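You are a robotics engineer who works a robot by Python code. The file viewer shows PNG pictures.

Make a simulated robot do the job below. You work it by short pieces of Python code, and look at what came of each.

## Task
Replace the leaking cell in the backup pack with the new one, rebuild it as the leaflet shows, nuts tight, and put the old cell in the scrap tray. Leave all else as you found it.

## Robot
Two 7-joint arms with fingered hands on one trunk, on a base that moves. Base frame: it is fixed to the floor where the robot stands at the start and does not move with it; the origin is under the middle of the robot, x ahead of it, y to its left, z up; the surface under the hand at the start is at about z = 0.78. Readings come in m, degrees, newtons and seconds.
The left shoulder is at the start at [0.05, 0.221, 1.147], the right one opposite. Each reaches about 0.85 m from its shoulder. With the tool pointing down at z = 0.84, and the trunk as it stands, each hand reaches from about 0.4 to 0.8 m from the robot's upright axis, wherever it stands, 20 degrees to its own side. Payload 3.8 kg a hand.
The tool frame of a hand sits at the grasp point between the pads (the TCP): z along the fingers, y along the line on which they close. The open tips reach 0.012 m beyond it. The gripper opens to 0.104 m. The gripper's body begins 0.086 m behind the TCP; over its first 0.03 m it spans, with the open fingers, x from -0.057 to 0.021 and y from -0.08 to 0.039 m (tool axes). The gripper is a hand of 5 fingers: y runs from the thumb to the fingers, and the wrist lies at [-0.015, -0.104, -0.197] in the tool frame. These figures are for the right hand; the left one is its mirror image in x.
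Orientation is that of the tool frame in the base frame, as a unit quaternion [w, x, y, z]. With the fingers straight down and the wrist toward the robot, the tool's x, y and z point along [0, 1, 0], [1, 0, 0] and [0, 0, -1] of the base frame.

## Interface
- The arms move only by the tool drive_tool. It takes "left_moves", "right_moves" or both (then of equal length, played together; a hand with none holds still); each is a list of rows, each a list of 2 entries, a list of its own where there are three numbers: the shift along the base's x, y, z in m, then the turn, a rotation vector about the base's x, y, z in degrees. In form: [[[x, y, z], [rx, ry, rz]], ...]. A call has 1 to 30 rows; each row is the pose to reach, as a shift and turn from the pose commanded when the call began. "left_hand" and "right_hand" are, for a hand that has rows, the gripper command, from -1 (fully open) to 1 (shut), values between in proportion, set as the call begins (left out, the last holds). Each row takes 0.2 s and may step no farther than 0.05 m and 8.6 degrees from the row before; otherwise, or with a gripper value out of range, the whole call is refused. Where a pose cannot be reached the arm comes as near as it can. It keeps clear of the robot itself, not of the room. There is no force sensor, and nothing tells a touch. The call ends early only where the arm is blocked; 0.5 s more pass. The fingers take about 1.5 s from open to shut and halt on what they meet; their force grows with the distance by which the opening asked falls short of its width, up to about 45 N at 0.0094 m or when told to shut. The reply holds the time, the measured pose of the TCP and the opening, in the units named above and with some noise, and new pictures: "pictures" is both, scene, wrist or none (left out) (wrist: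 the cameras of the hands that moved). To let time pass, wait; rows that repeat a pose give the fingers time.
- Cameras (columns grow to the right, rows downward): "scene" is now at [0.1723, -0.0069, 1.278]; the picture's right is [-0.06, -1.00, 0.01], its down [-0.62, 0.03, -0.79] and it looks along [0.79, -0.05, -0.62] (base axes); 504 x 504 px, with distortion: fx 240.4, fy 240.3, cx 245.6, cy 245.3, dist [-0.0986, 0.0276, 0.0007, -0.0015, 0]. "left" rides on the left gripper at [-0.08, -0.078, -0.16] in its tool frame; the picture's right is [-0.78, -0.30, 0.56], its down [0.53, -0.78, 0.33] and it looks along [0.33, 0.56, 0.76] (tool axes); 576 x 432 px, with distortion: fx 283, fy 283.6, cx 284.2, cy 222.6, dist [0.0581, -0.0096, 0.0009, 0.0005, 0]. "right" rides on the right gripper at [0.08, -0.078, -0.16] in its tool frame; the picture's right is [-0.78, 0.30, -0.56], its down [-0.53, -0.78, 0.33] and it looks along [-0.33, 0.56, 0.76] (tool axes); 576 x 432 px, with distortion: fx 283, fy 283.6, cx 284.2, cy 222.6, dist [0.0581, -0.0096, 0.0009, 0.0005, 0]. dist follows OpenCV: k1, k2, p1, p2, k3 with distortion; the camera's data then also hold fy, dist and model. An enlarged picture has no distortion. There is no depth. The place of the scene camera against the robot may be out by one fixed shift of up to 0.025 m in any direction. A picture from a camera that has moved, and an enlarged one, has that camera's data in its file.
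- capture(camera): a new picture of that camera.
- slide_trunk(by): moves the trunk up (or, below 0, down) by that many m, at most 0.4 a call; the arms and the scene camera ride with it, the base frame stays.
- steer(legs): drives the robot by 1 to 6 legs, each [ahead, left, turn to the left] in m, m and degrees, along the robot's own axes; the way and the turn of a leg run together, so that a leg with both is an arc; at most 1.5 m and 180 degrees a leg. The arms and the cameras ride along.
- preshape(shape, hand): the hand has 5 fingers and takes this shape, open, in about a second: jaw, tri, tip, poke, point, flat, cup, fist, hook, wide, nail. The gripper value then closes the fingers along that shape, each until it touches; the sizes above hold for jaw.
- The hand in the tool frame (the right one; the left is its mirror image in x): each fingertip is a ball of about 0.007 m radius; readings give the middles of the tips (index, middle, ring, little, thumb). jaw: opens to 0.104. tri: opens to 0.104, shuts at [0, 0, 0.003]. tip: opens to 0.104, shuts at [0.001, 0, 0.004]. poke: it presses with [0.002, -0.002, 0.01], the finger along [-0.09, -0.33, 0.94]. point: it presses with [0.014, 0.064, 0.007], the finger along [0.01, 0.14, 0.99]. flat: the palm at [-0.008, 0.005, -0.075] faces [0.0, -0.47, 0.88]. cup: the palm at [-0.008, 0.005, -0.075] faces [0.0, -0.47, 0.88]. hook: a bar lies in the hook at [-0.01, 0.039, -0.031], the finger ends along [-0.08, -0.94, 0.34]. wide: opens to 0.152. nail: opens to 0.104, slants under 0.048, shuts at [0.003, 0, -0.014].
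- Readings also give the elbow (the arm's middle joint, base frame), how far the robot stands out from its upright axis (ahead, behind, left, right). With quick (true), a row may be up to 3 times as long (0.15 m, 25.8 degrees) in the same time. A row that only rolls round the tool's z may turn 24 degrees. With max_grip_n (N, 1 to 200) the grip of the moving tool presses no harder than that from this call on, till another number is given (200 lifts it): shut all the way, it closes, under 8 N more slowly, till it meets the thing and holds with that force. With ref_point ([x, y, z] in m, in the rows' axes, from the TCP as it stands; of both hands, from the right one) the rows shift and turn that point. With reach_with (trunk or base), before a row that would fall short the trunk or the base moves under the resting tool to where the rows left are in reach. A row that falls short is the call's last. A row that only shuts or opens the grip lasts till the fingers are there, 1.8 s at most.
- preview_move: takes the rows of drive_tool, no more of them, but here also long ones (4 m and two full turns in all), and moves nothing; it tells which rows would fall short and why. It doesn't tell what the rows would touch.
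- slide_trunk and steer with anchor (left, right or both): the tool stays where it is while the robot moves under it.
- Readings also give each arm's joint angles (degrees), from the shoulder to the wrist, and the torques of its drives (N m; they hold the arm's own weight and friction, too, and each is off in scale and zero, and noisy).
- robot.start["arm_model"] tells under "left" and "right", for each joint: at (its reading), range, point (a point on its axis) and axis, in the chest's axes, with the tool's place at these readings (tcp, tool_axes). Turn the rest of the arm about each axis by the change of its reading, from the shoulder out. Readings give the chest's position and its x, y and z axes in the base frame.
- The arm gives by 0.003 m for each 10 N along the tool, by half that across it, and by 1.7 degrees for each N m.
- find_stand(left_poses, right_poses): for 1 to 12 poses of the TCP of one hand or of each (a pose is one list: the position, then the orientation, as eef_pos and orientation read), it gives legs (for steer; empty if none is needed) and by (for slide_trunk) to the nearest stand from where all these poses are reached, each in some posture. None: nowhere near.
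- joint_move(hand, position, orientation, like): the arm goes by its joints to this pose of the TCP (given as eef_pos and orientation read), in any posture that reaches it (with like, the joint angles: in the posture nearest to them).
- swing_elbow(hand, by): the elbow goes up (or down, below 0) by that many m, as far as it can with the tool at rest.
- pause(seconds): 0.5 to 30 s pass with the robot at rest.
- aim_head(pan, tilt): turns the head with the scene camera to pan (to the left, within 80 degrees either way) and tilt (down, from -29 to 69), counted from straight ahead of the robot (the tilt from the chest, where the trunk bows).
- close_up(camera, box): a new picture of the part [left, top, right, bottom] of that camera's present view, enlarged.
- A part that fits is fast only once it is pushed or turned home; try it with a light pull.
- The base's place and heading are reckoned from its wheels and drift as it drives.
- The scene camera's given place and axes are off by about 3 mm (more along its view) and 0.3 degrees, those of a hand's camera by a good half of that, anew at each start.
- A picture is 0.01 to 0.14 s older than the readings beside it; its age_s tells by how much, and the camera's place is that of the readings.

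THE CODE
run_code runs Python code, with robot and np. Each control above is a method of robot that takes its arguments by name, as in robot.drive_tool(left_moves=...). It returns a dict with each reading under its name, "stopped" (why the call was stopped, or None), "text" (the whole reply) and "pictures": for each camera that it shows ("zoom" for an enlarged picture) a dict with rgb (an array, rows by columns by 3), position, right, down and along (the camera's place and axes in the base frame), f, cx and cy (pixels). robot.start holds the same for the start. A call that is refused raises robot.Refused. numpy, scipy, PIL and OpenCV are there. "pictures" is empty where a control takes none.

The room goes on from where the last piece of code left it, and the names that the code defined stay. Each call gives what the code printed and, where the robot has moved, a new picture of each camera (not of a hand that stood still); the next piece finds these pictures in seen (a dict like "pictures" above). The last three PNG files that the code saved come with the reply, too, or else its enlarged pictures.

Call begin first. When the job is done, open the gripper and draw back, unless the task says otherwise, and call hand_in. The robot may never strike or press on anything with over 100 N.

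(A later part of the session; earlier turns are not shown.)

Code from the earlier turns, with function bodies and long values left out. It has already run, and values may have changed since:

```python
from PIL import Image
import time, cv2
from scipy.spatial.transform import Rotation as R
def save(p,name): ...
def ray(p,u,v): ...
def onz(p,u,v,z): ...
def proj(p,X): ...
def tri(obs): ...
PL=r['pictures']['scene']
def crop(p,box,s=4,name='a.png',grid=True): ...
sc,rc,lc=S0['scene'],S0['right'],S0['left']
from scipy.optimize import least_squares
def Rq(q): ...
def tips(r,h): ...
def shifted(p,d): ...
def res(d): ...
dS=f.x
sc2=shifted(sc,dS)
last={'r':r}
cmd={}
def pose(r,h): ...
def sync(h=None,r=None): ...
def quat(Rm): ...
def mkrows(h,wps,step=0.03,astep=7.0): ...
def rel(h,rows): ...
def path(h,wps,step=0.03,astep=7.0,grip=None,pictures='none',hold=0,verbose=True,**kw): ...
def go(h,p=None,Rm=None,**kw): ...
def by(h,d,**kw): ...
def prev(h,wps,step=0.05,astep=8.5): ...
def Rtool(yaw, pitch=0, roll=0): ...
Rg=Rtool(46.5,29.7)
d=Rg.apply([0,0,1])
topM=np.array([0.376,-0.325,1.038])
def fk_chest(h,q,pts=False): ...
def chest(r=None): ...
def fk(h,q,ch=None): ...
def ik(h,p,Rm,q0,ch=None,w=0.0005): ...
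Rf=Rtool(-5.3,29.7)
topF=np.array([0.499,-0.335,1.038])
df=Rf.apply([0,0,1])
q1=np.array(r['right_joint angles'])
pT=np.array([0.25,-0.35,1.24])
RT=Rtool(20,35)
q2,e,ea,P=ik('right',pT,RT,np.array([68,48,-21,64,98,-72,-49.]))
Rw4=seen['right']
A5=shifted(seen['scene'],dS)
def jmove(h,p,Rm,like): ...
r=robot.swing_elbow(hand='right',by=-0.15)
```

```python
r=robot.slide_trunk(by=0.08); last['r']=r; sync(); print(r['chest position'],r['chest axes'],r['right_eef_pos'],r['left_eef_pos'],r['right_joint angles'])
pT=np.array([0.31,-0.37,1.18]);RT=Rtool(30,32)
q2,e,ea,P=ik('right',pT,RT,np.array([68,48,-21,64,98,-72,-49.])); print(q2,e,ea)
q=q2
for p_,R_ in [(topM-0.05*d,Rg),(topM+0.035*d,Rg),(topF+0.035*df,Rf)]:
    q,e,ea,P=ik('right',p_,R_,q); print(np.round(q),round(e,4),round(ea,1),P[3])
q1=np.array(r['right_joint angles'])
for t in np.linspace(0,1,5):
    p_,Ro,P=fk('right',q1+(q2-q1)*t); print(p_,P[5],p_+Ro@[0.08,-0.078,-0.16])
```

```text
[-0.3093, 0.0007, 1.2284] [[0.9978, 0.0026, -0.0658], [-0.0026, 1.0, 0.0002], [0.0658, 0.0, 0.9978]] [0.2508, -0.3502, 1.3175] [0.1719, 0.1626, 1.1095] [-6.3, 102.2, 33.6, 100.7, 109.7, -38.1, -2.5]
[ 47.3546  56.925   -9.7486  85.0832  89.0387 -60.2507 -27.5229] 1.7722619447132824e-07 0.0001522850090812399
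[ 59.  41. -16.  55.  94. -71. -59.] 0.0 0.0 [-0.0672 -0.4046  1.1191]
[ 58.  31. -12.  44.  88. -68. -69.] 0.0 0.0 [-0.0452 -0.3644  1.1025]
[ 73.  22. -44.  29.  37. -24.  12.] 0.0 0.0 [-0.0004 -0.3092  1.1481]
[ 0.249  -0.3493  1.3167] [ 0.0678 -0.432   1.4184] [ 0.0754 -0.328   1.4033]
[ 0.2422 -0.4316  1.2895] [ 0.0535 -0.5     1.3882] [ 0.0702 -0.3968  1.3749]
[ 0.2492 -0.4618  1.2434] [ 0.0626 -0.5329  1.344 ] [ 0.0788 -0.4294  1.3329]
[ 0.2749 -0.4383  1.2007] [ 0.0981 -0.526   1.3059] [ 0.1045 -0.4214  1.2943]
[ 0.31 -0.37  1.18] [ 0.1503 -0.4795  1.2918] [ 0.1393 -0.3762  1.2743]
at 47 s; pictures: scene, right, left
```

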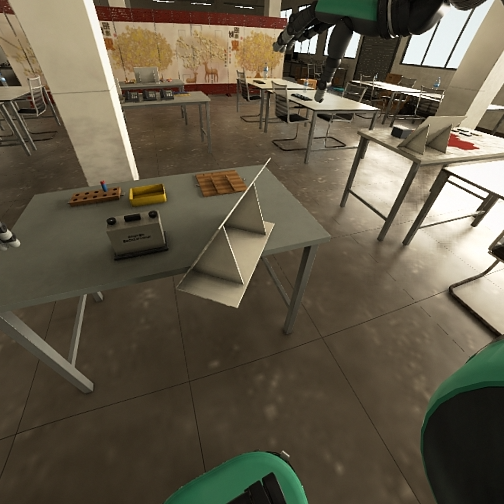

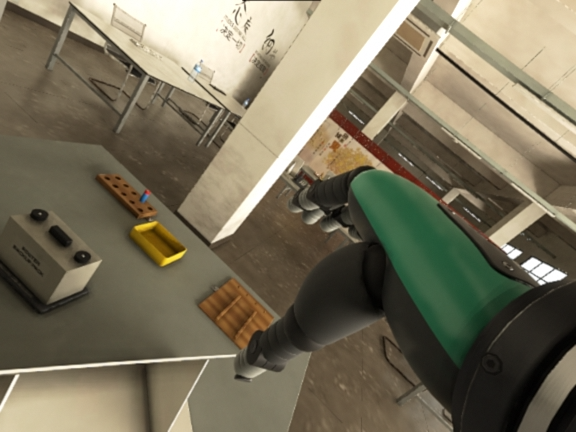

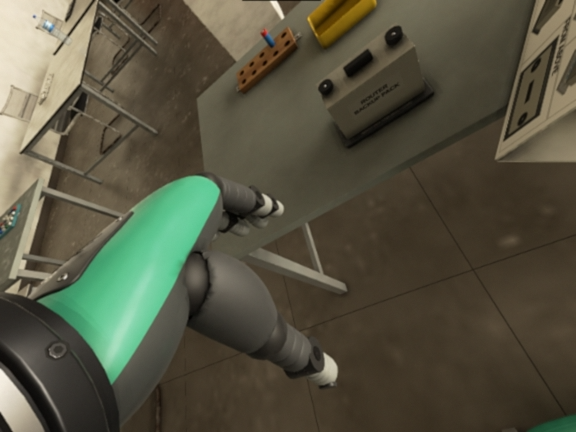

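```python
def steer(legs,**kw):
    r=robot.steer(legs=legs,**kw); last['r']=r; sync(); print('base',r['robot x, y, heading'],r['stopped']); return r
r=steer([[0.07,0,0]])
q2,e,ea,P=ik('right',pT,RT,np.array([48,48,-11,84,98,-72,-49.])); print(q2,e,ea)
r=jmove('right',pT,RT,q2)
print(prev('right',[(topM-0.06*d,Rg),(topM+0.035*d,Rg),(topM+0.035*d+[0.06,0,0.04],Rf),(topF+0.035*df,None)]))
```

```text
base [-0.2265, 0.0008, 0.1] None
[ 23.5567  62.7596  10.87   101.3651  92.3144 -59.8623 -22.4007] 2.1079027391836626e-07 0.00012795992370814415
right jm [ 0.3094 -0.3699  1.1768] [0.2 0.4 0.1] [-4.4, 88.2, 20.6, 101.4, 120.0, -38.4, -30.4] None
every row is in reach
right fingertips at the last pose, as now bent (base frame): [[0.569, -0.336, 1.034], [0.568, -0.352, 1.033], [0.566, -0.368, 1.037], [0.551, -0.382, 1.05], [0.466, -0.332, 0.977]]
at 51 s; pictures: scene, right, left
```

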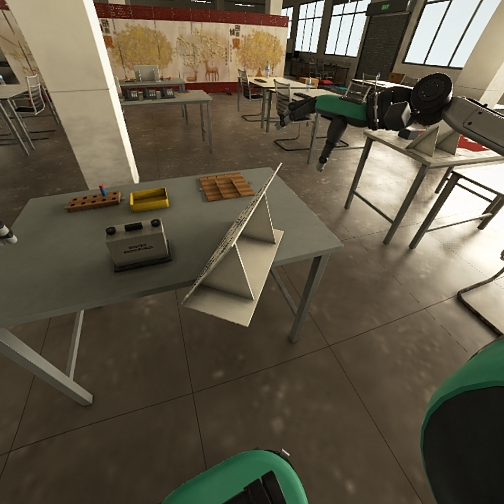

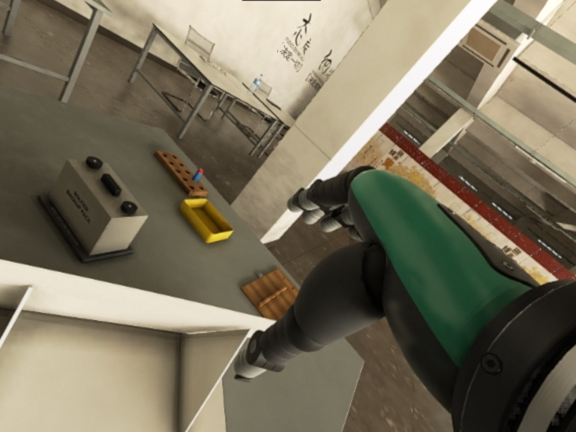

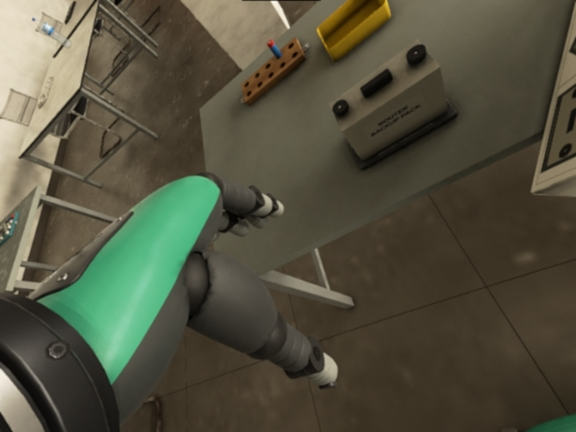

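```python
r=go('right',topM-0.04*d,Rg,step=0.015,pictures='both')
print(r['right_joint angles'],r['chest position'])
def overlay(p,pts,name,box=None,s=2,lines=None):
    box=box or (0,0,p['rgb'].shape[1],p['rgb'].shape[0])
    a=np.array(Image.fromarray(p['rgb']).crop(box).resize(((box[2]-box[0])*s,(box[3]-box[1])*s),Image.BICUBIC))
    uv=(proj(p,np.array(pts))+0.5-box[:2])*s
    for u,v in uv: cv2.circle(a,(int(u),int(v)),3,(255,0,255),1)
    for i,j in (lines or []): cv2.line(a,tuple(uv[i].astype(int)),tuple(uv[j].astype(int)),(0,255,255),1)
    Image.fromarray(a).save(name)
u_=np.array([0.726,-0.688,0])
pts=[topM+t*u_ for t in np.linspace(-0.218,0.218,9)]+[topM+0.035*d]
overlay(r['pictures']['right'],pts,'a.png'); overlay(shifted(r['pictures']['scene'],dS),pts,'b.png',(150,120,370,340),4)
```

```text
right at [ 0.362  -0.3404  1.0711] err mm [-0.4 -1.  -1.6] deg [ 0.1 -0.   0. ] w 0.1018
[41.1, 57.5, -18.5, 78.5, 109.7, -59.9, -53.7] [-0.239, 0.0012, 1.232]
at 54 s; pictures: scene, right, a.png, b.png
```

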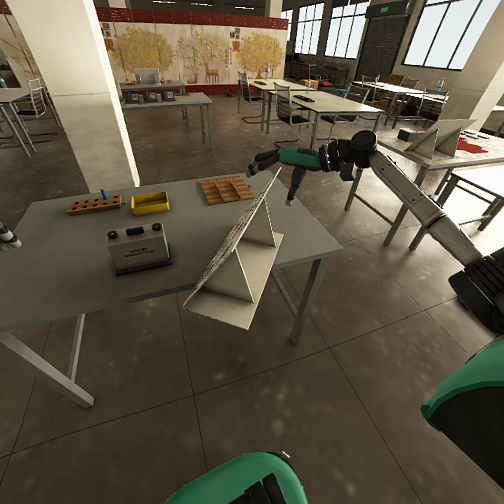

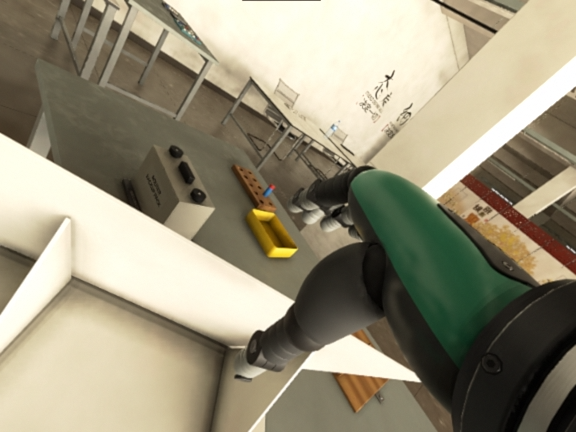

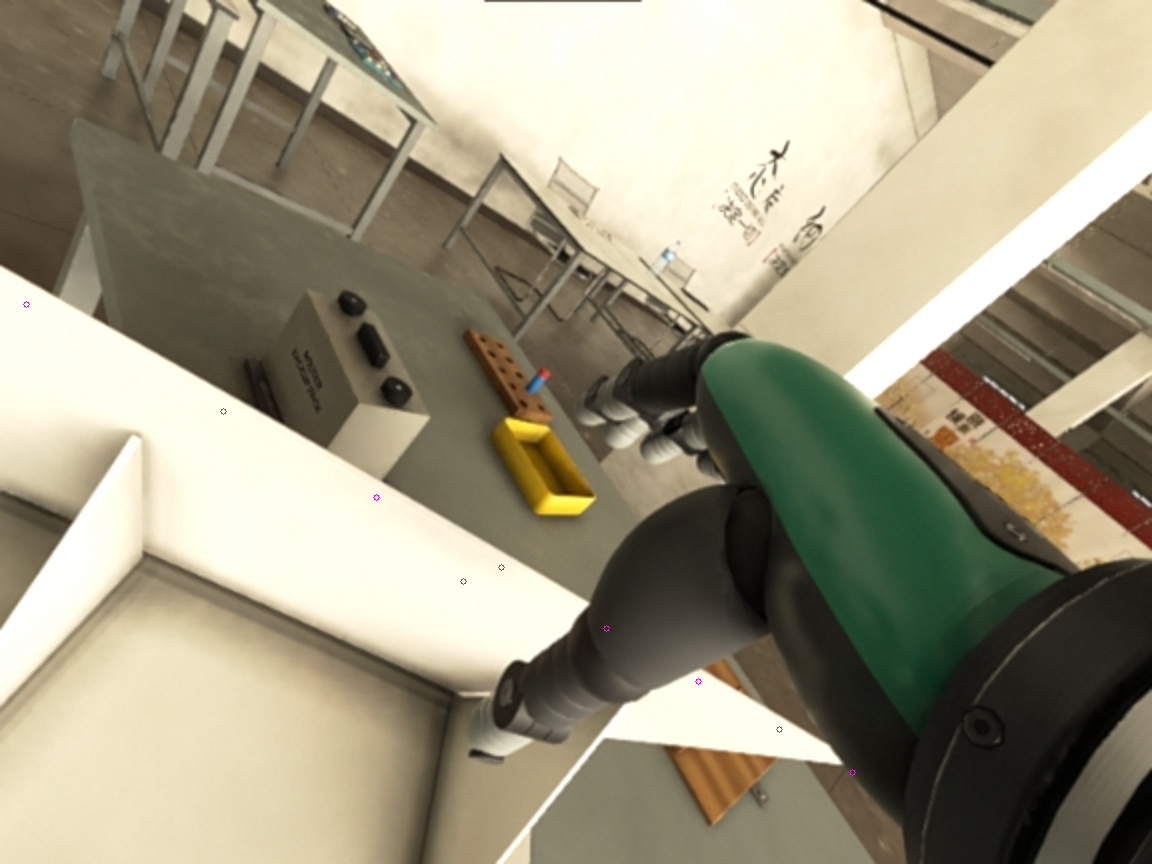

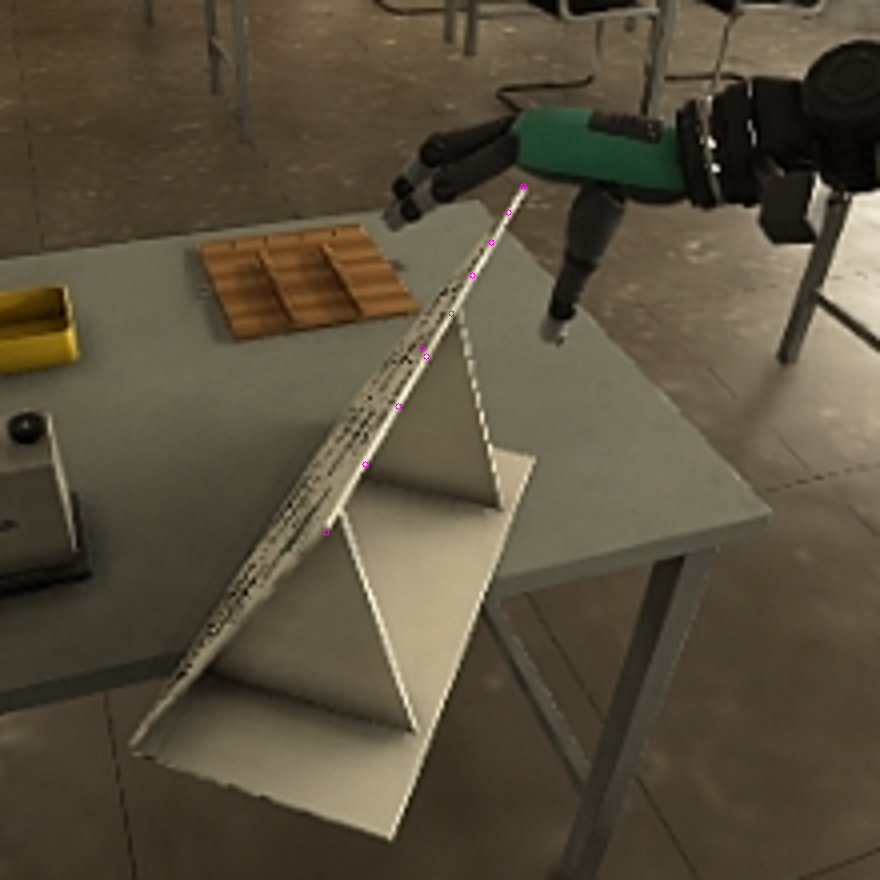

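```python
yg=Rg.apply([0,1,0])
G=topM+0.038*d+0.004*yg
r=go('right',G,Rg,step=0.01)
def grip(h,v,n=1,pictures='none',**kw):
    r=robot.drive_tool(**{h+'_moves':[[[0,0,0],[0,0,0]]]*n,h+'_hand':float(v),'pictures':pictures},**kw); last['r']=r
    print(h,'grip',v,'w',r[h+'_width'],r['stopped']); return r
r=grip('right',0.5,pictures='both')
crop(r['pictures']['scene'],(150,120,370,340),4,'a.png'); save(r['pictures']['right'],'b.png')
print(r['right_fingertips'])
```

```text
right at [ 0.3919 -0.309   1.0063] err mm [ 0.5 -0.2 -0.7] deg [ 0.1 -0.   0. ] w 0.1018
right grip 0.5 w 0.0243 None
[[0.0063, 0.019, 0.0044], [-0.0106, 0.0195, 0.0041], [-0.0276, 0.02, 0.0001], [-0.042, 0.0232, -0.0122], [-0.0003, -0.0212, 0.0022]]
at 58 s; pictures: scene, right, a.png, b.png
```

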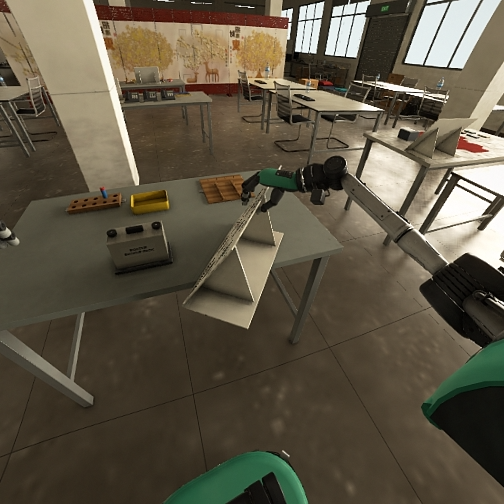

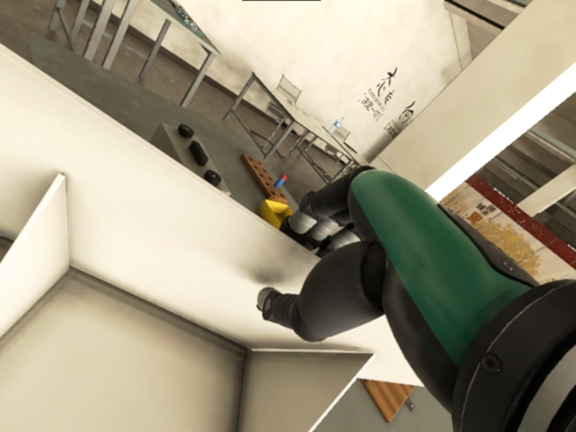

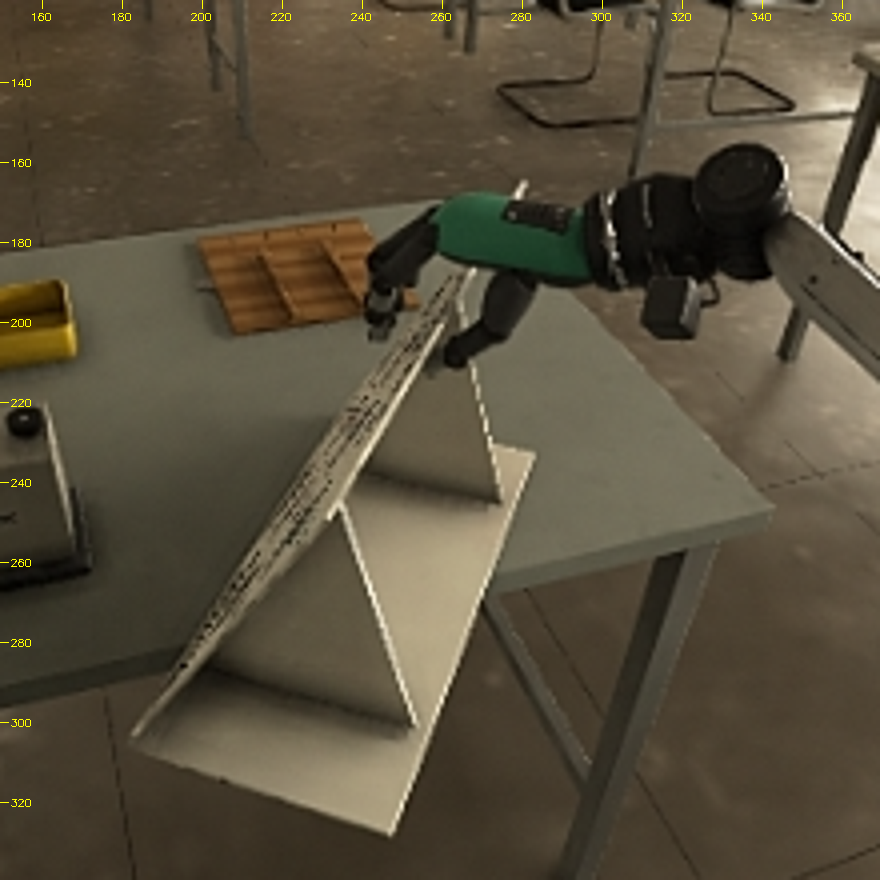

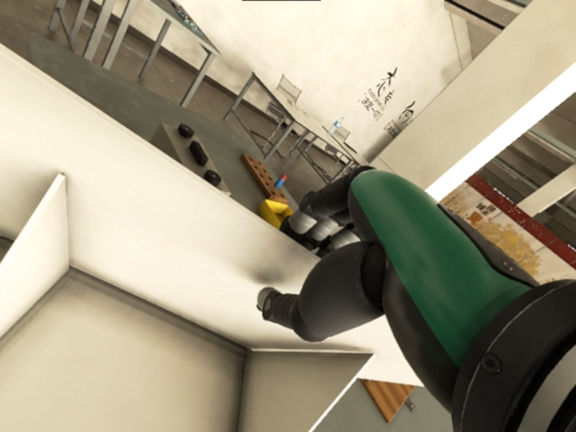

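```python
r=grip('right',1,n=2); print(r['right_fingertips'],r['right_joint torques'])
r=by('right',[0.003,0,0.012],step=0.003,pictures='both'); print(r['right_fingertips'],r['right_joint torques'])
crop(r['pictures']['scene'],(150,120,370,340),4,'a.png')
```

```text
right grip 1 w 0.0001 None
[[0.0062, 0.002, 0.0043], [-0.0125, 0.0025, 0.0014], [-0.0261, 0.0, 0.0003], [-0.0421, 0.0004, -0.0124], [0.0005, -0.0096, 0.0015]] [17.15, 9.85, 9.55, 3.06, 1.2, 0.49, 0.02]
right at [ 0.394  -0.3083  1.0192] err mm [-0.4  0.5  0.2] deg [ 0.1 -0.   0. ] w 0.0001
[[0.0052, 0.0034, 0.0039], [-0.0122, 0.001, 0.0017], [-0.0274, -0.0006, -0.0004], [-0.0421, -0.0005, -0.0127], [0.001, -0.0082, 0.0014]] [17.72, 9.45, 9.35, 3.48, 1.29, 0.52, 0.06]
at 61 s; pictures: scene, right, a.png
```

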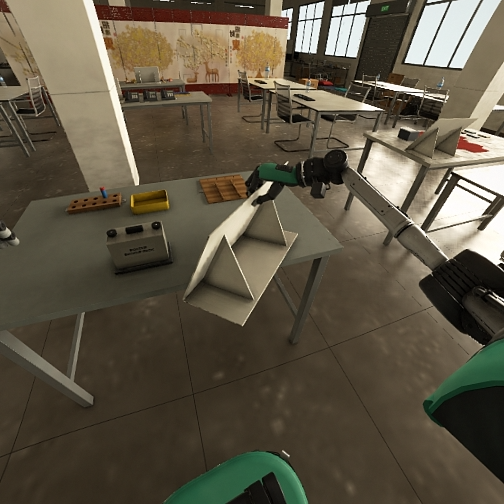

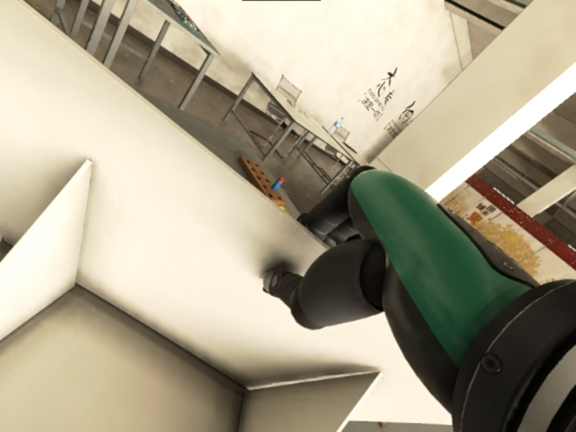

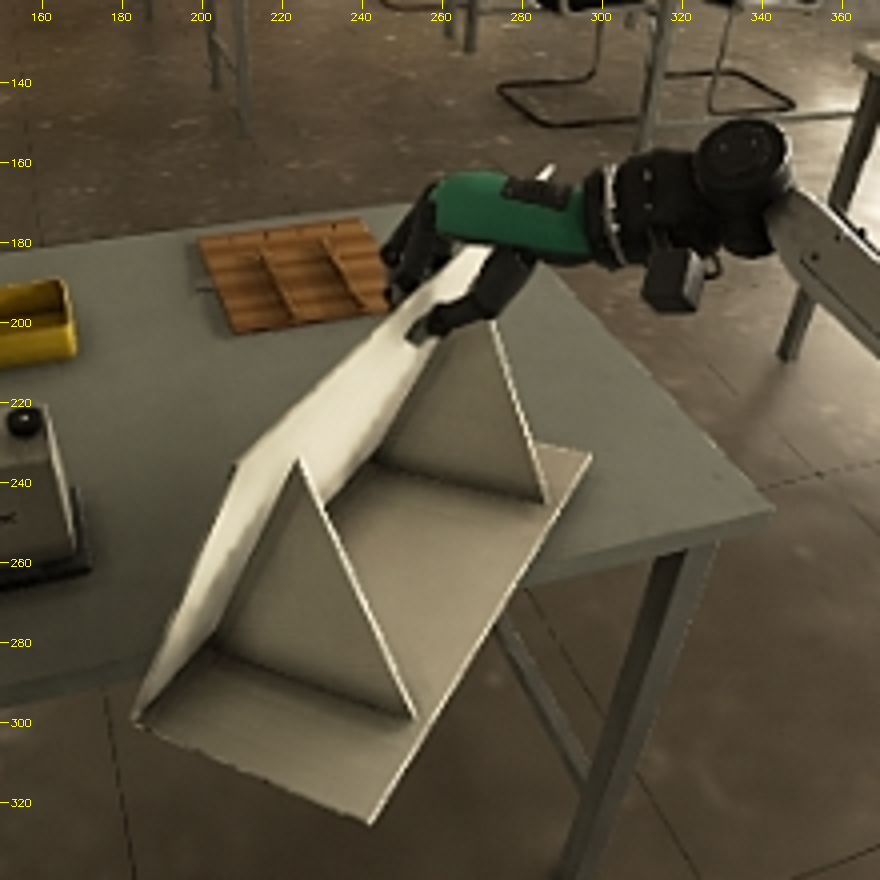

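```python
p0=cmd['right'][0].copy()
r=path('right',[(p0+[0.03,-0.01,0.02],Rtool(44,32))],step=0.005,astep=2,pictures='both'); print(r['right_fingertips'])
crop(r['pictures']['scene'],(150,120,370,340),4,'a.png')
```

```text
right at [ 0.4257 -0.3197  1.0388] err mm [ 1.3 -0.9 -0.2] deg [-0.   0.1 -0. ] w 0.0001
[[0.0052, 0.0034, 0.0039], [-0.0122, 0.001, 0.0017], [-0.0274, -0.0006, -0.0004], [-0.0421, -0.0005, -0.0127], [0.0016, -0.0088, 0.0032]]
at 63 s; pictures: scene, right, a.png
```

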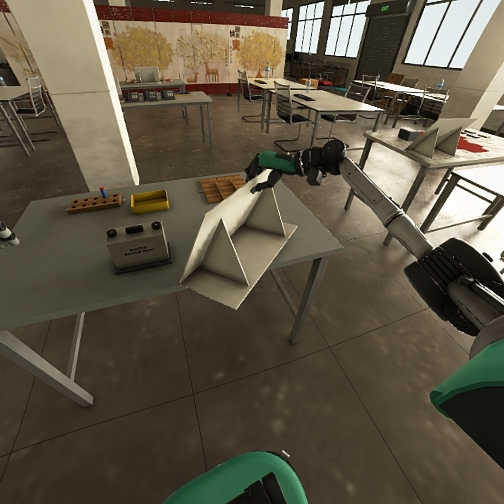

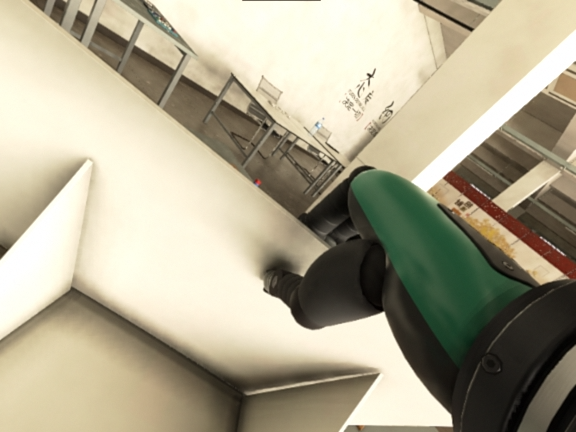

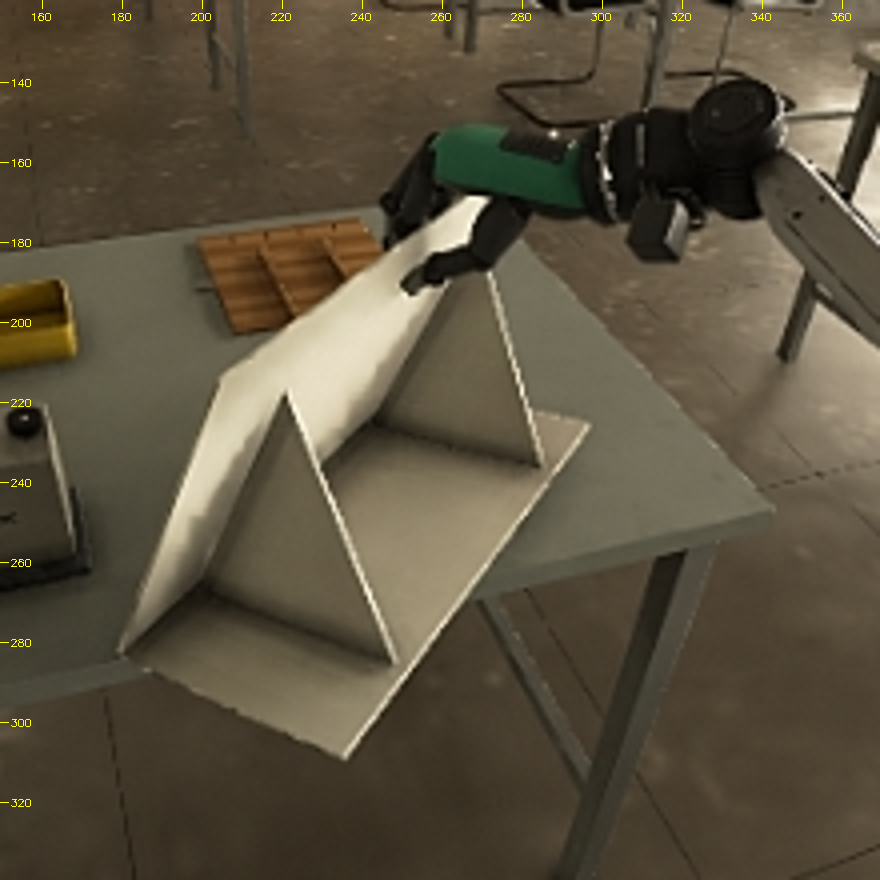

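```python
# stand model: x=n (to the front), y=-u (toward the left end), origin back-left corner
def model(m):
    L,D,tx,tz,r1,r2,rb,rtx,rtz=m
    return dict(backL=[0,0,0],backR=[0,-L,0],frontL=[D,0,0],topL=[tx,0,tz],topR=[tx,-L,tz],ribLb=[rb,-r1,0],ribRb=[rb,-r2,0],ribLt=[rtx,-r1,rtz],ribRt=[rtx,-r2,rtz])
ZT=0.777
obs0=[(sc2,'backL',276.3,337.8),(rc,'backL',87.5,287),(sc2,'frontL',272.5,276.5),(rc,'frontL',185,180),(sc2,'topL',289,231.5),(rc,'topL',171.5,137),(sc2,'ribLt',327,248.5),(rc,'ribLt',263.5,228),(sc2,'ribLb',312.7,333.5),(rc,'ribLb',161,314.5),(sc2,'ribRb',417.8,335),(rc,'ribRb',308.5,404.5),(sc2,'backR',453.3,338.5),(sc2,'ribRt',448.7,252.5)]
obs1=[(A5,'backL',236.5,280.5),(A5,'frontL',167.6,256.7),(A5,'backR',277.6,192.5),(A5,'topL',218,181),(A5,'topR',277,115.7),(A5,'ribLb',243.3,254.8),(A5,'ribRb',267.3,204.2),(A5,'ribLt',222.5,184.5),(A5,'ribRt',257.5,143.5),(Rw4,'topR',290.5,254.5)]
def resid(obs,m,p,Rm):
    M=model(m); return np.concatenate([proj(c,p+Rm.apply(M[k]))[0]-[u,v] for c,k,u,v in obs])
def F(x): return np.r_[resid(obs0,x[:9],np.r_[x[9:11],x[15]],R.from_euler('z',x[11])),resid(obs1,x[:9],np.r_[x[12:14],x[15]],R.from_euler('z',x[14]))]
f=least_squares(F,[.44,.197,.046,.265,.088,.352,.012,.075,.205,.475,-.108,-.09,.19,-.208,.81,ZT]); print(f.x,np.abs(f.fun).max())
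SM=f.x[:9]; ST0=(np.r_[f.x[9:11],f.x[15]],R.from_euler('z',f.x[11]))
A6=shifted(r['pictures']['scene'],dS); Rw6=r['pictures']['right']
obs=[(A6,'backL',235.7,309),(A6,'frontL',179,282.3),(A6,'backR',297,225.7),(A6,'topL',204.2,214.5),(A6,'ribLb',248.5,285.3),(A6,'ribRb',285,236),(A6,'ribLt',221,218),(Rw6,'ribLt',89,158),(Rw6,'ribRt',381,372)]
g=least_squares(lambda x:resid(obs,SM,x[:3],R.from_rotvec(x[3:])),[.2,-.2,.8,0,0,.7]); print(g.x,np.round(g.fun,1)); Sp,SR=g.x[:3],R.from_rotvec(g.x[3:]); print(SR.as_euler('ZYX',degrees=True))
for k,v in model(SM).items(): print(k,Sp+SR.apply(v),ST0[0]+ST0[1].apply(v))
hp,hR=cmd['right']
def hand_for(p,Rm):
    Rd=Rm*SR.inv(); return p+Rd.apply(hp-Sp),Rd*hR
pf,Rf=hand_for(ST0[0]+[0,-0.008,0],ST0[1]); print(pf,Rf.as_matrix().T)
```

```text
[ 0.4285  0.1938  0.0425  0.2668  0.0866  0.3444  0.0128  0.0729  0.2065  0.4765 -0.1081 -0.0953  0.1957 -0.2077  0.8013  0.7713] 1.1101949668105817
[ 0.2228 -0.1854  0.8263 -0.0223  0.1119  0.616 ] [-0.3  1.6 -1.1  2.4 -0.5 -0.5 -0.3 -0.2 -0.5  0.6 -0.5  0.4 -0.3 -1.4 -0.   0.5  1.1 -0. ]
[35.3703  6.3936  0.7172]
backL [ 0.2228 -0.1854  0.8263] [ 0.4765 -0.1081  0.7713]
backR [ 0.4704 -0.5352  0.821 ] [ 0.4357 -0.5347  0.7713]
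frontL [ 0.3799 -0.0739  0.8047] [ 0.6694 -0.1266  0.7713]
topL [ 0.2834 -0.1465  1.0867] [ 0.5188 -0.1122  1.0381]
topR [ 0.531  -0.4962  1.0813] [ 0.478  -0.5387  1.0381]
ribLb [ 0.2832 -0.2488  0.8238] [ 0.4809 -0.1955  0.7713]
ribRb [ 0.4321 -0.4592  0.8206] [ 0.4564 -0.4522  0.7713]
ribLt [ 0.3522 -0.203   1.0223] [ 0.5408 -0.2013  0.9777]
ribRt [ 0.5011 -0.4134  1.0191] [ 0.5163 -0.4579  0.9777]
[ 0.5179 -0.3437  0.9951] [[-0.0544  0.9981 -0.0291]
 [ 0.7836  0.0607  0.6183]
 [ 0.6189  0.0109 -0.7854]]
at 63 s; pictures: none, as the robot has not moved
```

```python
wp=[(np.array([0.44,-0.37,1.04]),Rtool(38,34)),(np.array([0.46,-0.375,1.03]),Rf),(pf+[0,-0.02,0.025],Rf)]
print(prev('right',wp))
for p_,R_ in mkrows('right',wp,0.03,8):
    Rd=R_*hR.inv(); print(p_+Rd.apply(Sp+SR.apply(model(SM)['frontL'])-hp),p_+Rd.apply(Sp-hp))
r=path('right',wp,step=0.006,astep=2,pictures='both')
crop(r['pictures']['scene'],(100,120,370,340),4,'a.png')
```

```text
every row is in reach
right fingertips at the last pose, as now bent (base frame): [[0.522, -0.357, 1.019], [0.521, -0.376, 1.019], [0.519, -0.391, 1.022], [0.512, -0.406, 1.032], [0.512, -0.363, 1.013]]
[ 0.4038 -0.0949  0.8076] [ 0.2408 -0.1983  0.8258]
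[ 0.4278 -0.1168  0.8107] [ 0.2594 -0.2117  0.8256]
[ 0.4662 -0.1185  0.8087] [ 0.2874 -0.1922  0.8209]
[ 0.5043 -0.1243  0.8073] [ 0.3177 -0.1759  0.8165]
[ 0.5416 -0.1343  0.8064] [ 0.3499 -0.1628  0.8126]
[ 0.5775 -0.1482  0.806 ] [ 0.3837 -0.1532  0.8091]
[ 0.6115 -0.1658  0.8061] [ 0.4186 -0.1474  0.8061]
[ 0.6405 -0.1602  0.8012] [ 0.4475 -0.1418  0.8012]
[ 0.6694 -0.1546  0.7963] [ 0.4765 -0.1361  0.7963]
right at [ 0.5185 -0.3641  1.0198] err mm [ 0.6 -0.4 -0.3] deg [-0.1 -0.1 -0. ] w 0.0001
at 72 s; pictures: scene, right, a.png
```

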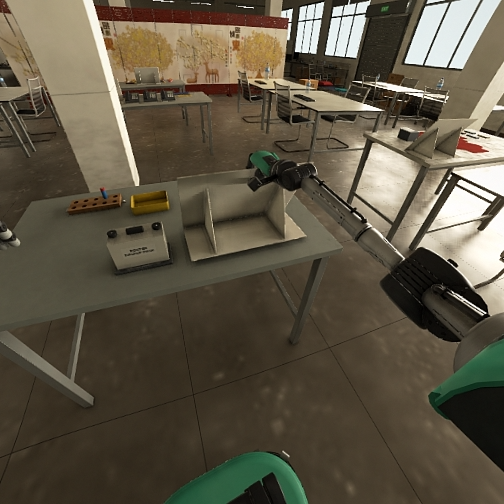

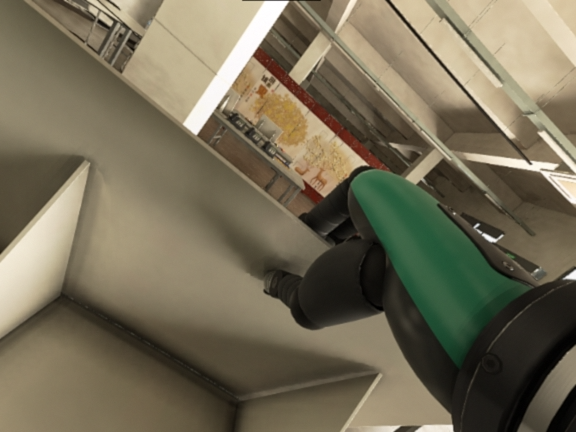

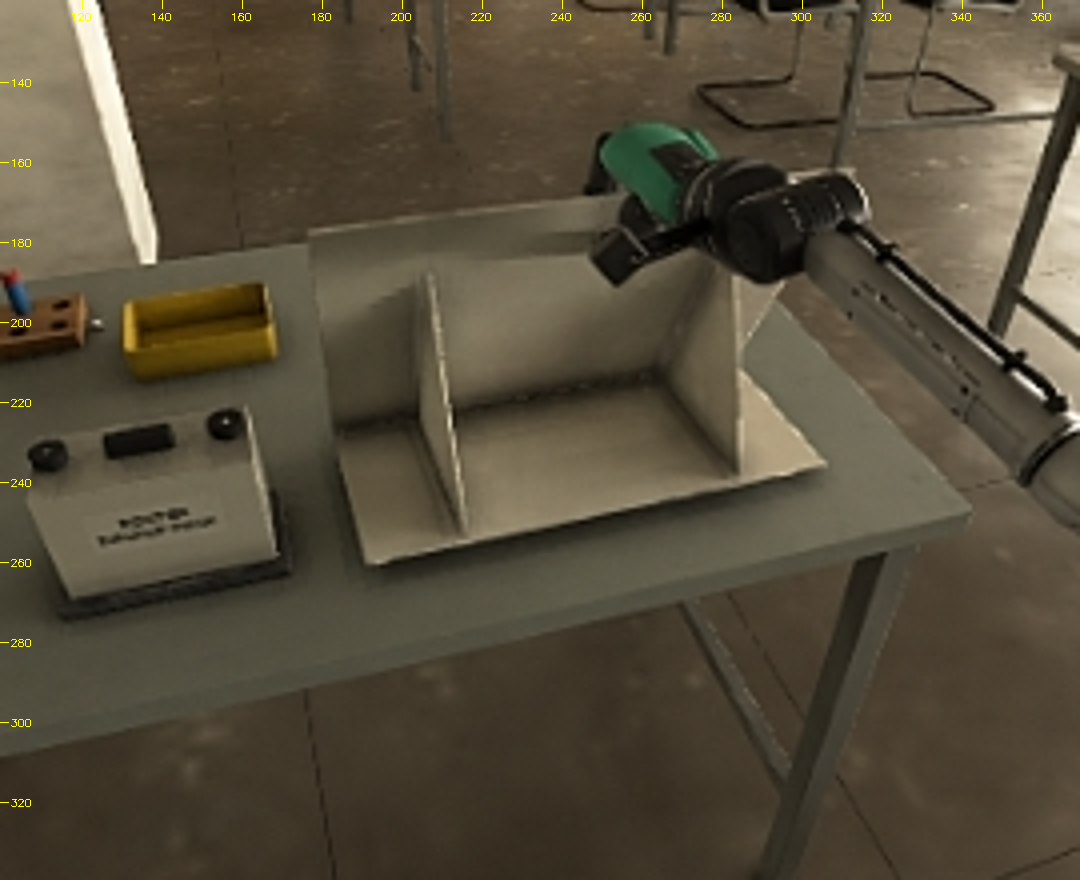

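```python
A6=shifted(r['pictures']['scene'],dS); Rw6=r['pictures']['right']
obs=[(A6,'backL',191.3,260.5),(A6,'frontL',183,225.5),(A6,'backR',306,235.5),(A6,'topL',176.5,177.5),(A6,'ribLb',215.5,253.5),(A6,'ribRb',284,238),(A6,'ribLt',206.5,187.5),(Rw6,'ribLt',87.5,159.5),(Rw6,'ribRt',381,373)]
g=least_squares(lambda x:resid(obs,SM,x[:3],R.from_rotvec(x[3:])),[.47,-.13,.8,0,0,0]); print(g.x,np.round(g.fun,1)); Sp,SR=g.x[:3],R.from_rotvec(g.x[3:]); print(SR.as_euler('ZYX',degrees=True))
hp,hR=cmd['right']
pf,Rf=hand_for(ST0[0]+[0,-0.010,0.002],ST0[1]); print(pf,Rf.as_matrix().T)
r=path('right',[(pf+[0,0,0.012],Rf),(pf,Rf)],step=0.004,astep=1,pictures='both')
crop(r['pictures']['scene'],(100,120,370,340),4,'a.png'); print(r['right_joint torques'])
```

```text
[ 0.4745 -0.1361  0.7973  0.0017  0.017  -0.0935] [-0.5 -0.8 -0.8  0.5  0.9 -0.8 -0.6 -1.1  0.4 -1.9  1.2 -1.1  0.7 -0.2 -0.4  0.3 -0.5  0.4]
[-5.3583  0.9784  0.0525]
[ 0.5157 -0.3452  0.9974] [[-0.0522  0.9981 -0.0325]
 [ 0.7731  0.061   0.6314]
 [ 0.6321  0.0078 -0.7748]]
right at [ 0.5149 -0.3449  1.0046] err mm [-0.8  0.3  7.2] deg [-0.1 -0.5  0.1] w 0.0001
[12.37, 4.43, 4.6, 2.35, -0.04, -0.07, -0.03]
at 74 s; pictures: scene, right, a.png
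```

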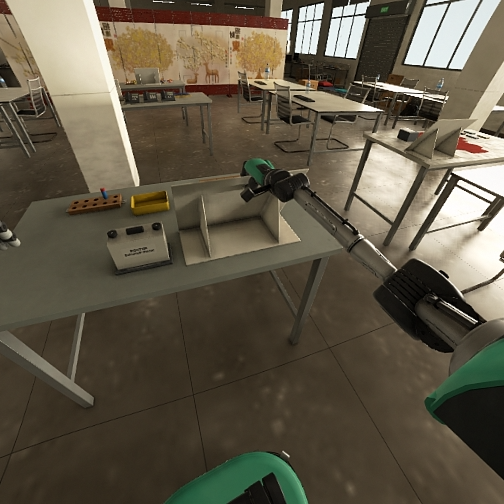

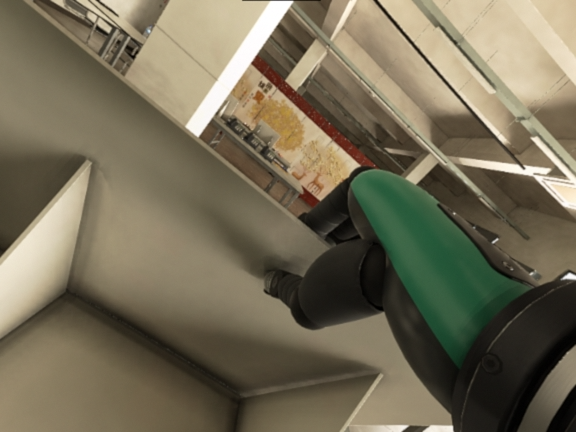

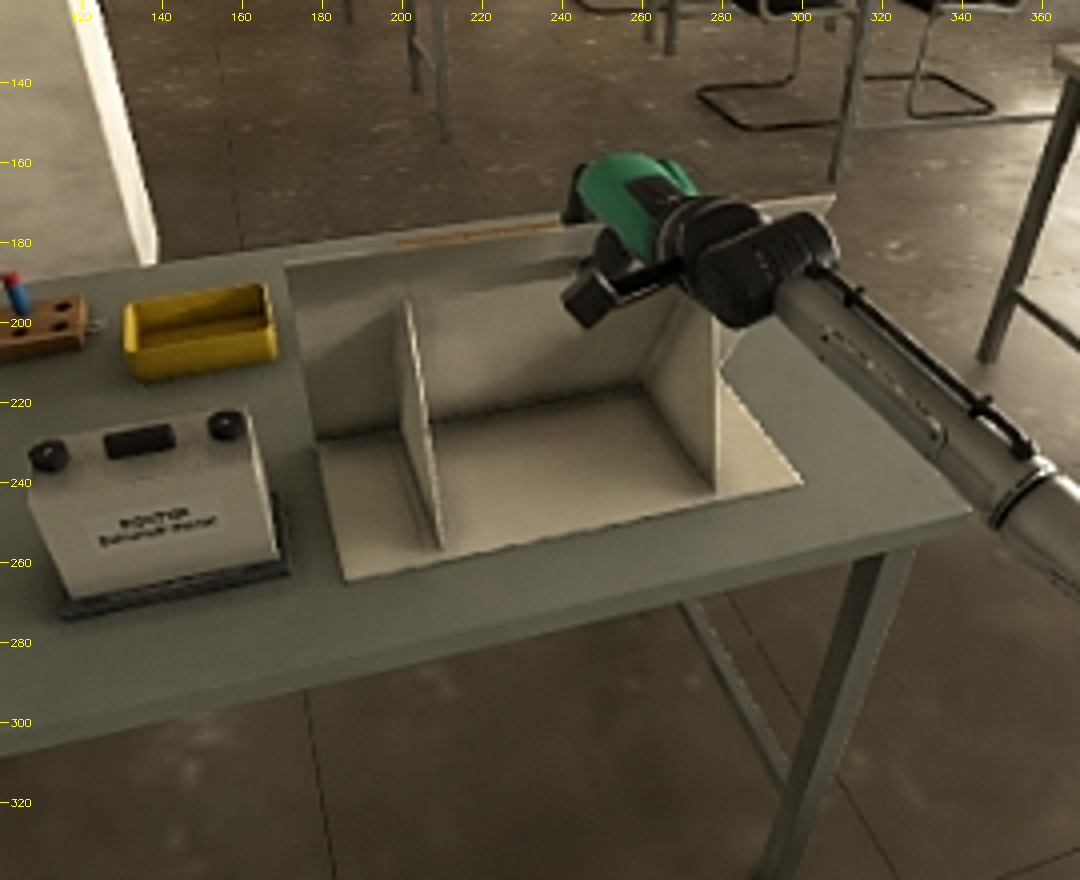

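```python
r=by('right',[0,0,0.006],step=0.003)
r=grip('right',0.6); r=grip('right',-0.6)
dd=np.array([0.495,-0.045,-0.869])
r=path('right',[(cmd['right'][0]-0.07*dd,None),(cmd['right'][0]-0.07*dd+[-0.03,0,0.1],None)],step=0.012,pictures='both')
A7=shifted(r['pictures']['scene'],dS)
overlay(A7,[ST0[0]+ST0[1].apply(v) for v in model(SM).values()],'a.png',(100,120,370,340),4)
```

```text
right at [ 0.515  -0.3449  1.0048] err mm [-0.7  0.3  1.4] deg [-0.2 -0.1 -0. ] w 0.0001
right grip 0.6 w 0.023 None
right grip -0.6 w 0.0828 None
right at [ 0.4517 -0.343   1.1638] err mm [ 0.6 -0.9 -0.4] deg [ 0.  -0.1  0. ] w 0.0829
at 81 s; pictures: scene, right, a.png
```

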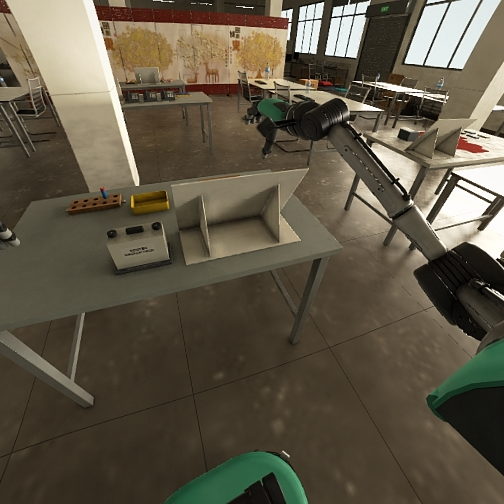

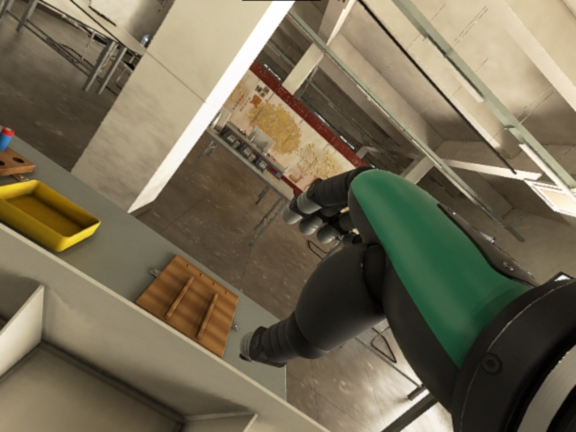

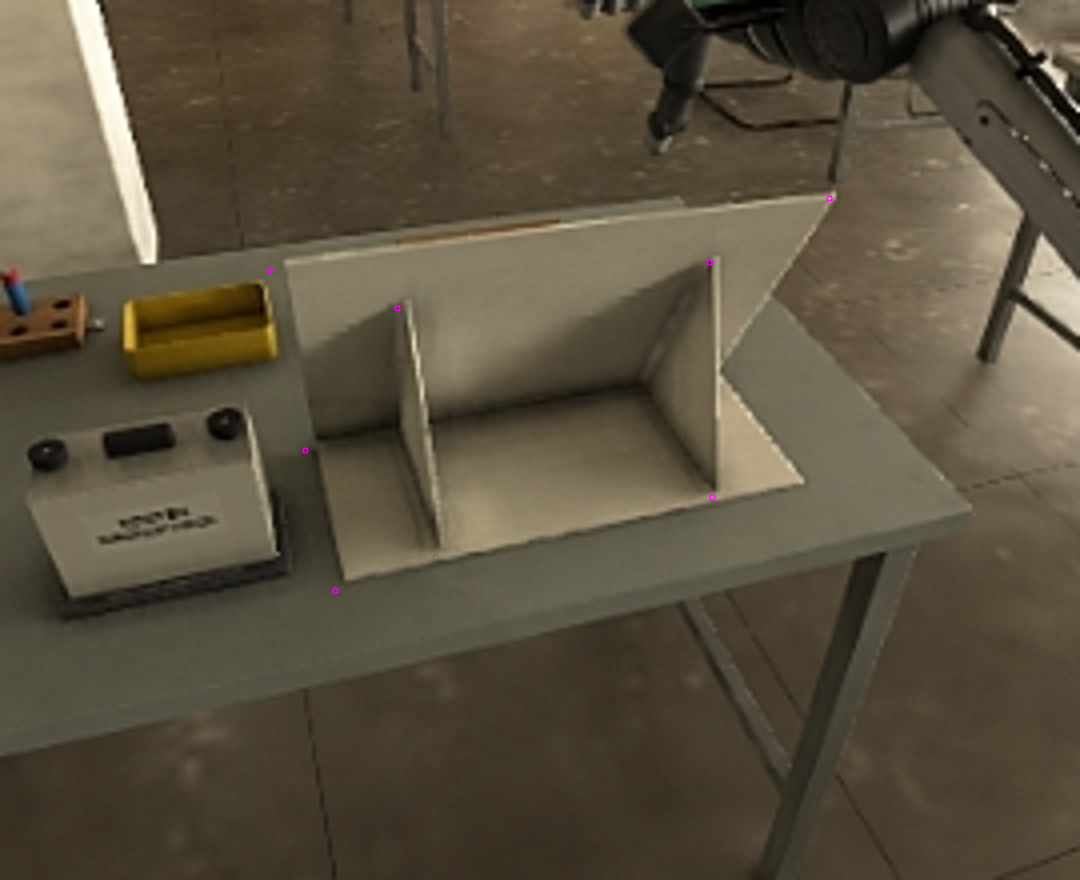

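```python
Rw7=r['pictures']['right']
print('pillar',onz(Rw7,131,213,0),onz(Rw7,150,201,0))
print('table',[onz(A7,u,v,0.78) for u,v in [(342,247),(270,169),(33,202)]])
r=path('right',[(np.array([0.25,-0.25,1.15]),Rtool(0,20))],grip=-1)
print(r['right_joint angles'],r['right_elbow'],r['stands out'])
r=robot.slide_trunk(by=0.05); last['r']=r; sync()
print(r['left_eef_pos'],r['right_eef_pos'],r['left_elbow'],r['right_elbow'],r['stands out'])
r=robot.aim_head(pan=45,tilt=35)
```

```text
pillar [2.5212 0.0286 0.    ] [2.8883 0.0093 0.    ]
table [array([ 0.3395, -0.6572,  0.78  ]), array([ 1.0293, -0.7413,  0.78  ]), array([1.149 , 0.4438, 0.78  ])]
right at [ 0.249  -0.2506  1.1486] err mm [-1.  -0.6 -1.4] deg [ 0.1 -0.4 -0.3] w 0.0983
[35.3, 61.2, -11.3, 135.0, 43.6, -84.3, 43.9] [-0.0948, -0.4737, 1.1215] [0.546, 0.36, 0.433, 0.554]
[0.2419, 0.1634, 1.16] [0.2513, -0.2496, 1.1989] [-0.0034, 0.3473, 1.109] [-0.093, -0.4604, 1.1516] [0.546, 0.36, 0.418, 0.54]
at 86 s; pictures: scene, right, left
```

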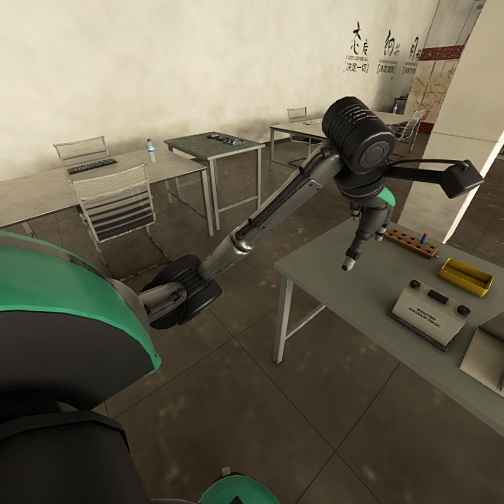

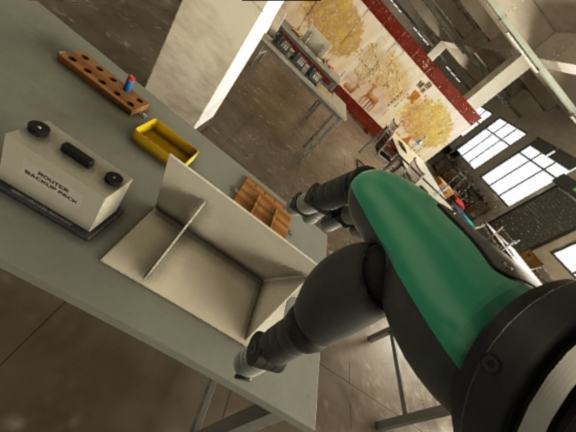

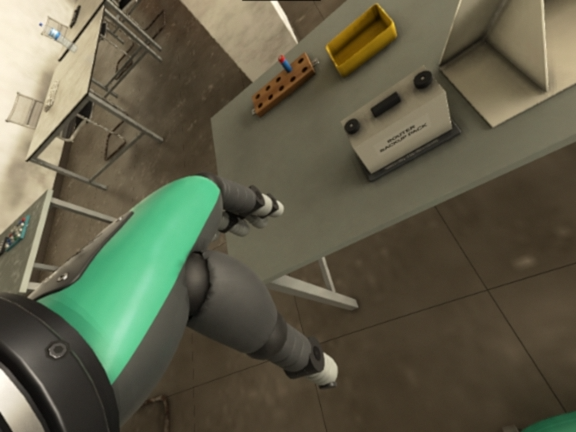

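```python
Sx=shifted(seen['scene'],dS)
print('chair foot',onz(Sx,168,258,0),onz(Sx,115,282,0),onz(seen['left'],166,398,0))
print('back top',tri([(Sx,148,165),(shifted(PL,dS),268,175)]),tri([(Sx,72,182),(shifted(PL,dS),203,186)]))
print('tables',onz(Sx,209,166,0.78),onz(Sx,208,160,0.78),onz(Sx,262,145,0.78))
r=steer([[0,0.95,0]])
r=robot.aim_head(pan=0,tilt=45)
```

```text
chair foot [0.5603 1.8384 0.    ] [0.0664 1.8848 0.    ] [0.5342 1.8326 0.    ]
back top (array([0.5404, 1.7214, 0.9116]), [0.006035926476053091, 0.006035926476053207]) (array([0.0673, 1.7863, 0.9189]), [0.004118531350518551, 0.004118531350518526])
tables [1.0432 1.6929 0.78  ] [1.1425 1.8367 0.78  ] [1.8566 1.8338 0.78  ]
base [-0.2287, 0.9437, 0.5] None
at 93 s; pictures: scene, right, left
```

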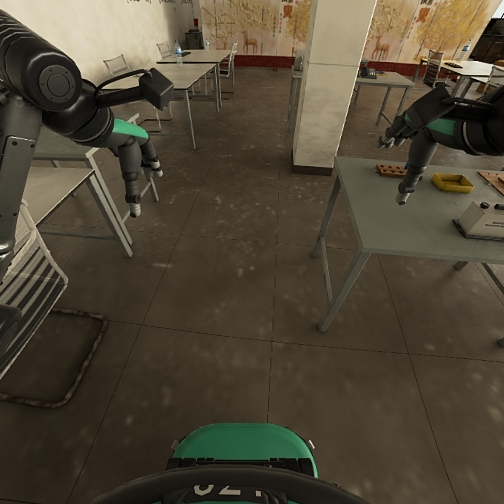

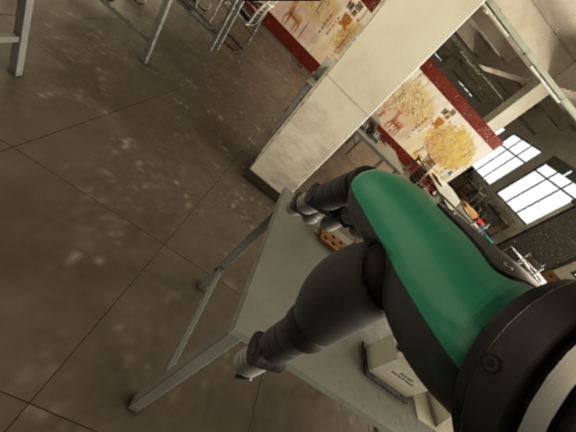

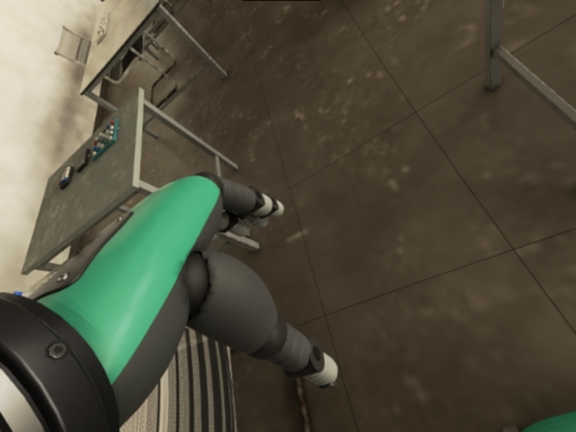

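```python
Sx=shifted(seen['scene'],dS)
print('pillar',onz(Sx,293,173,0),onz(Sx,331,175,0)); print('table',onz(Sx,360,251,0.78),onz(Sx,336,156,0.78),onz(Sx,322,332,0),onz(Sx,314,256,0)); print('left',onz(Sx,94,168,0.78),onz(Sx,130,256,0),onz(Sx,157,203,0))
r=steer([[0,0.15,0],[1.0,0,0],[0.95,-0.03,0]])
r=robot.aim_head(pan=-70,tilt=45)
```

```text
pillar [2.3262 0.4314 0.    ] [2.3017 0.0018 0.    ]
table [0.4449 0.5451 0.78  ] [1.1577 0.4466 0.78  ] [0.4901 0.4829 0.    ] [1.0945 0.4258 0.    ]
left [1.0217 1.7542 0.78  ] [1.076  1.8469 0.    ] [1.7524 1.8153 0.    ]
base [1.7041, 1.0875, 1.0] None
at 112 s; pictures: scene, right, left
```

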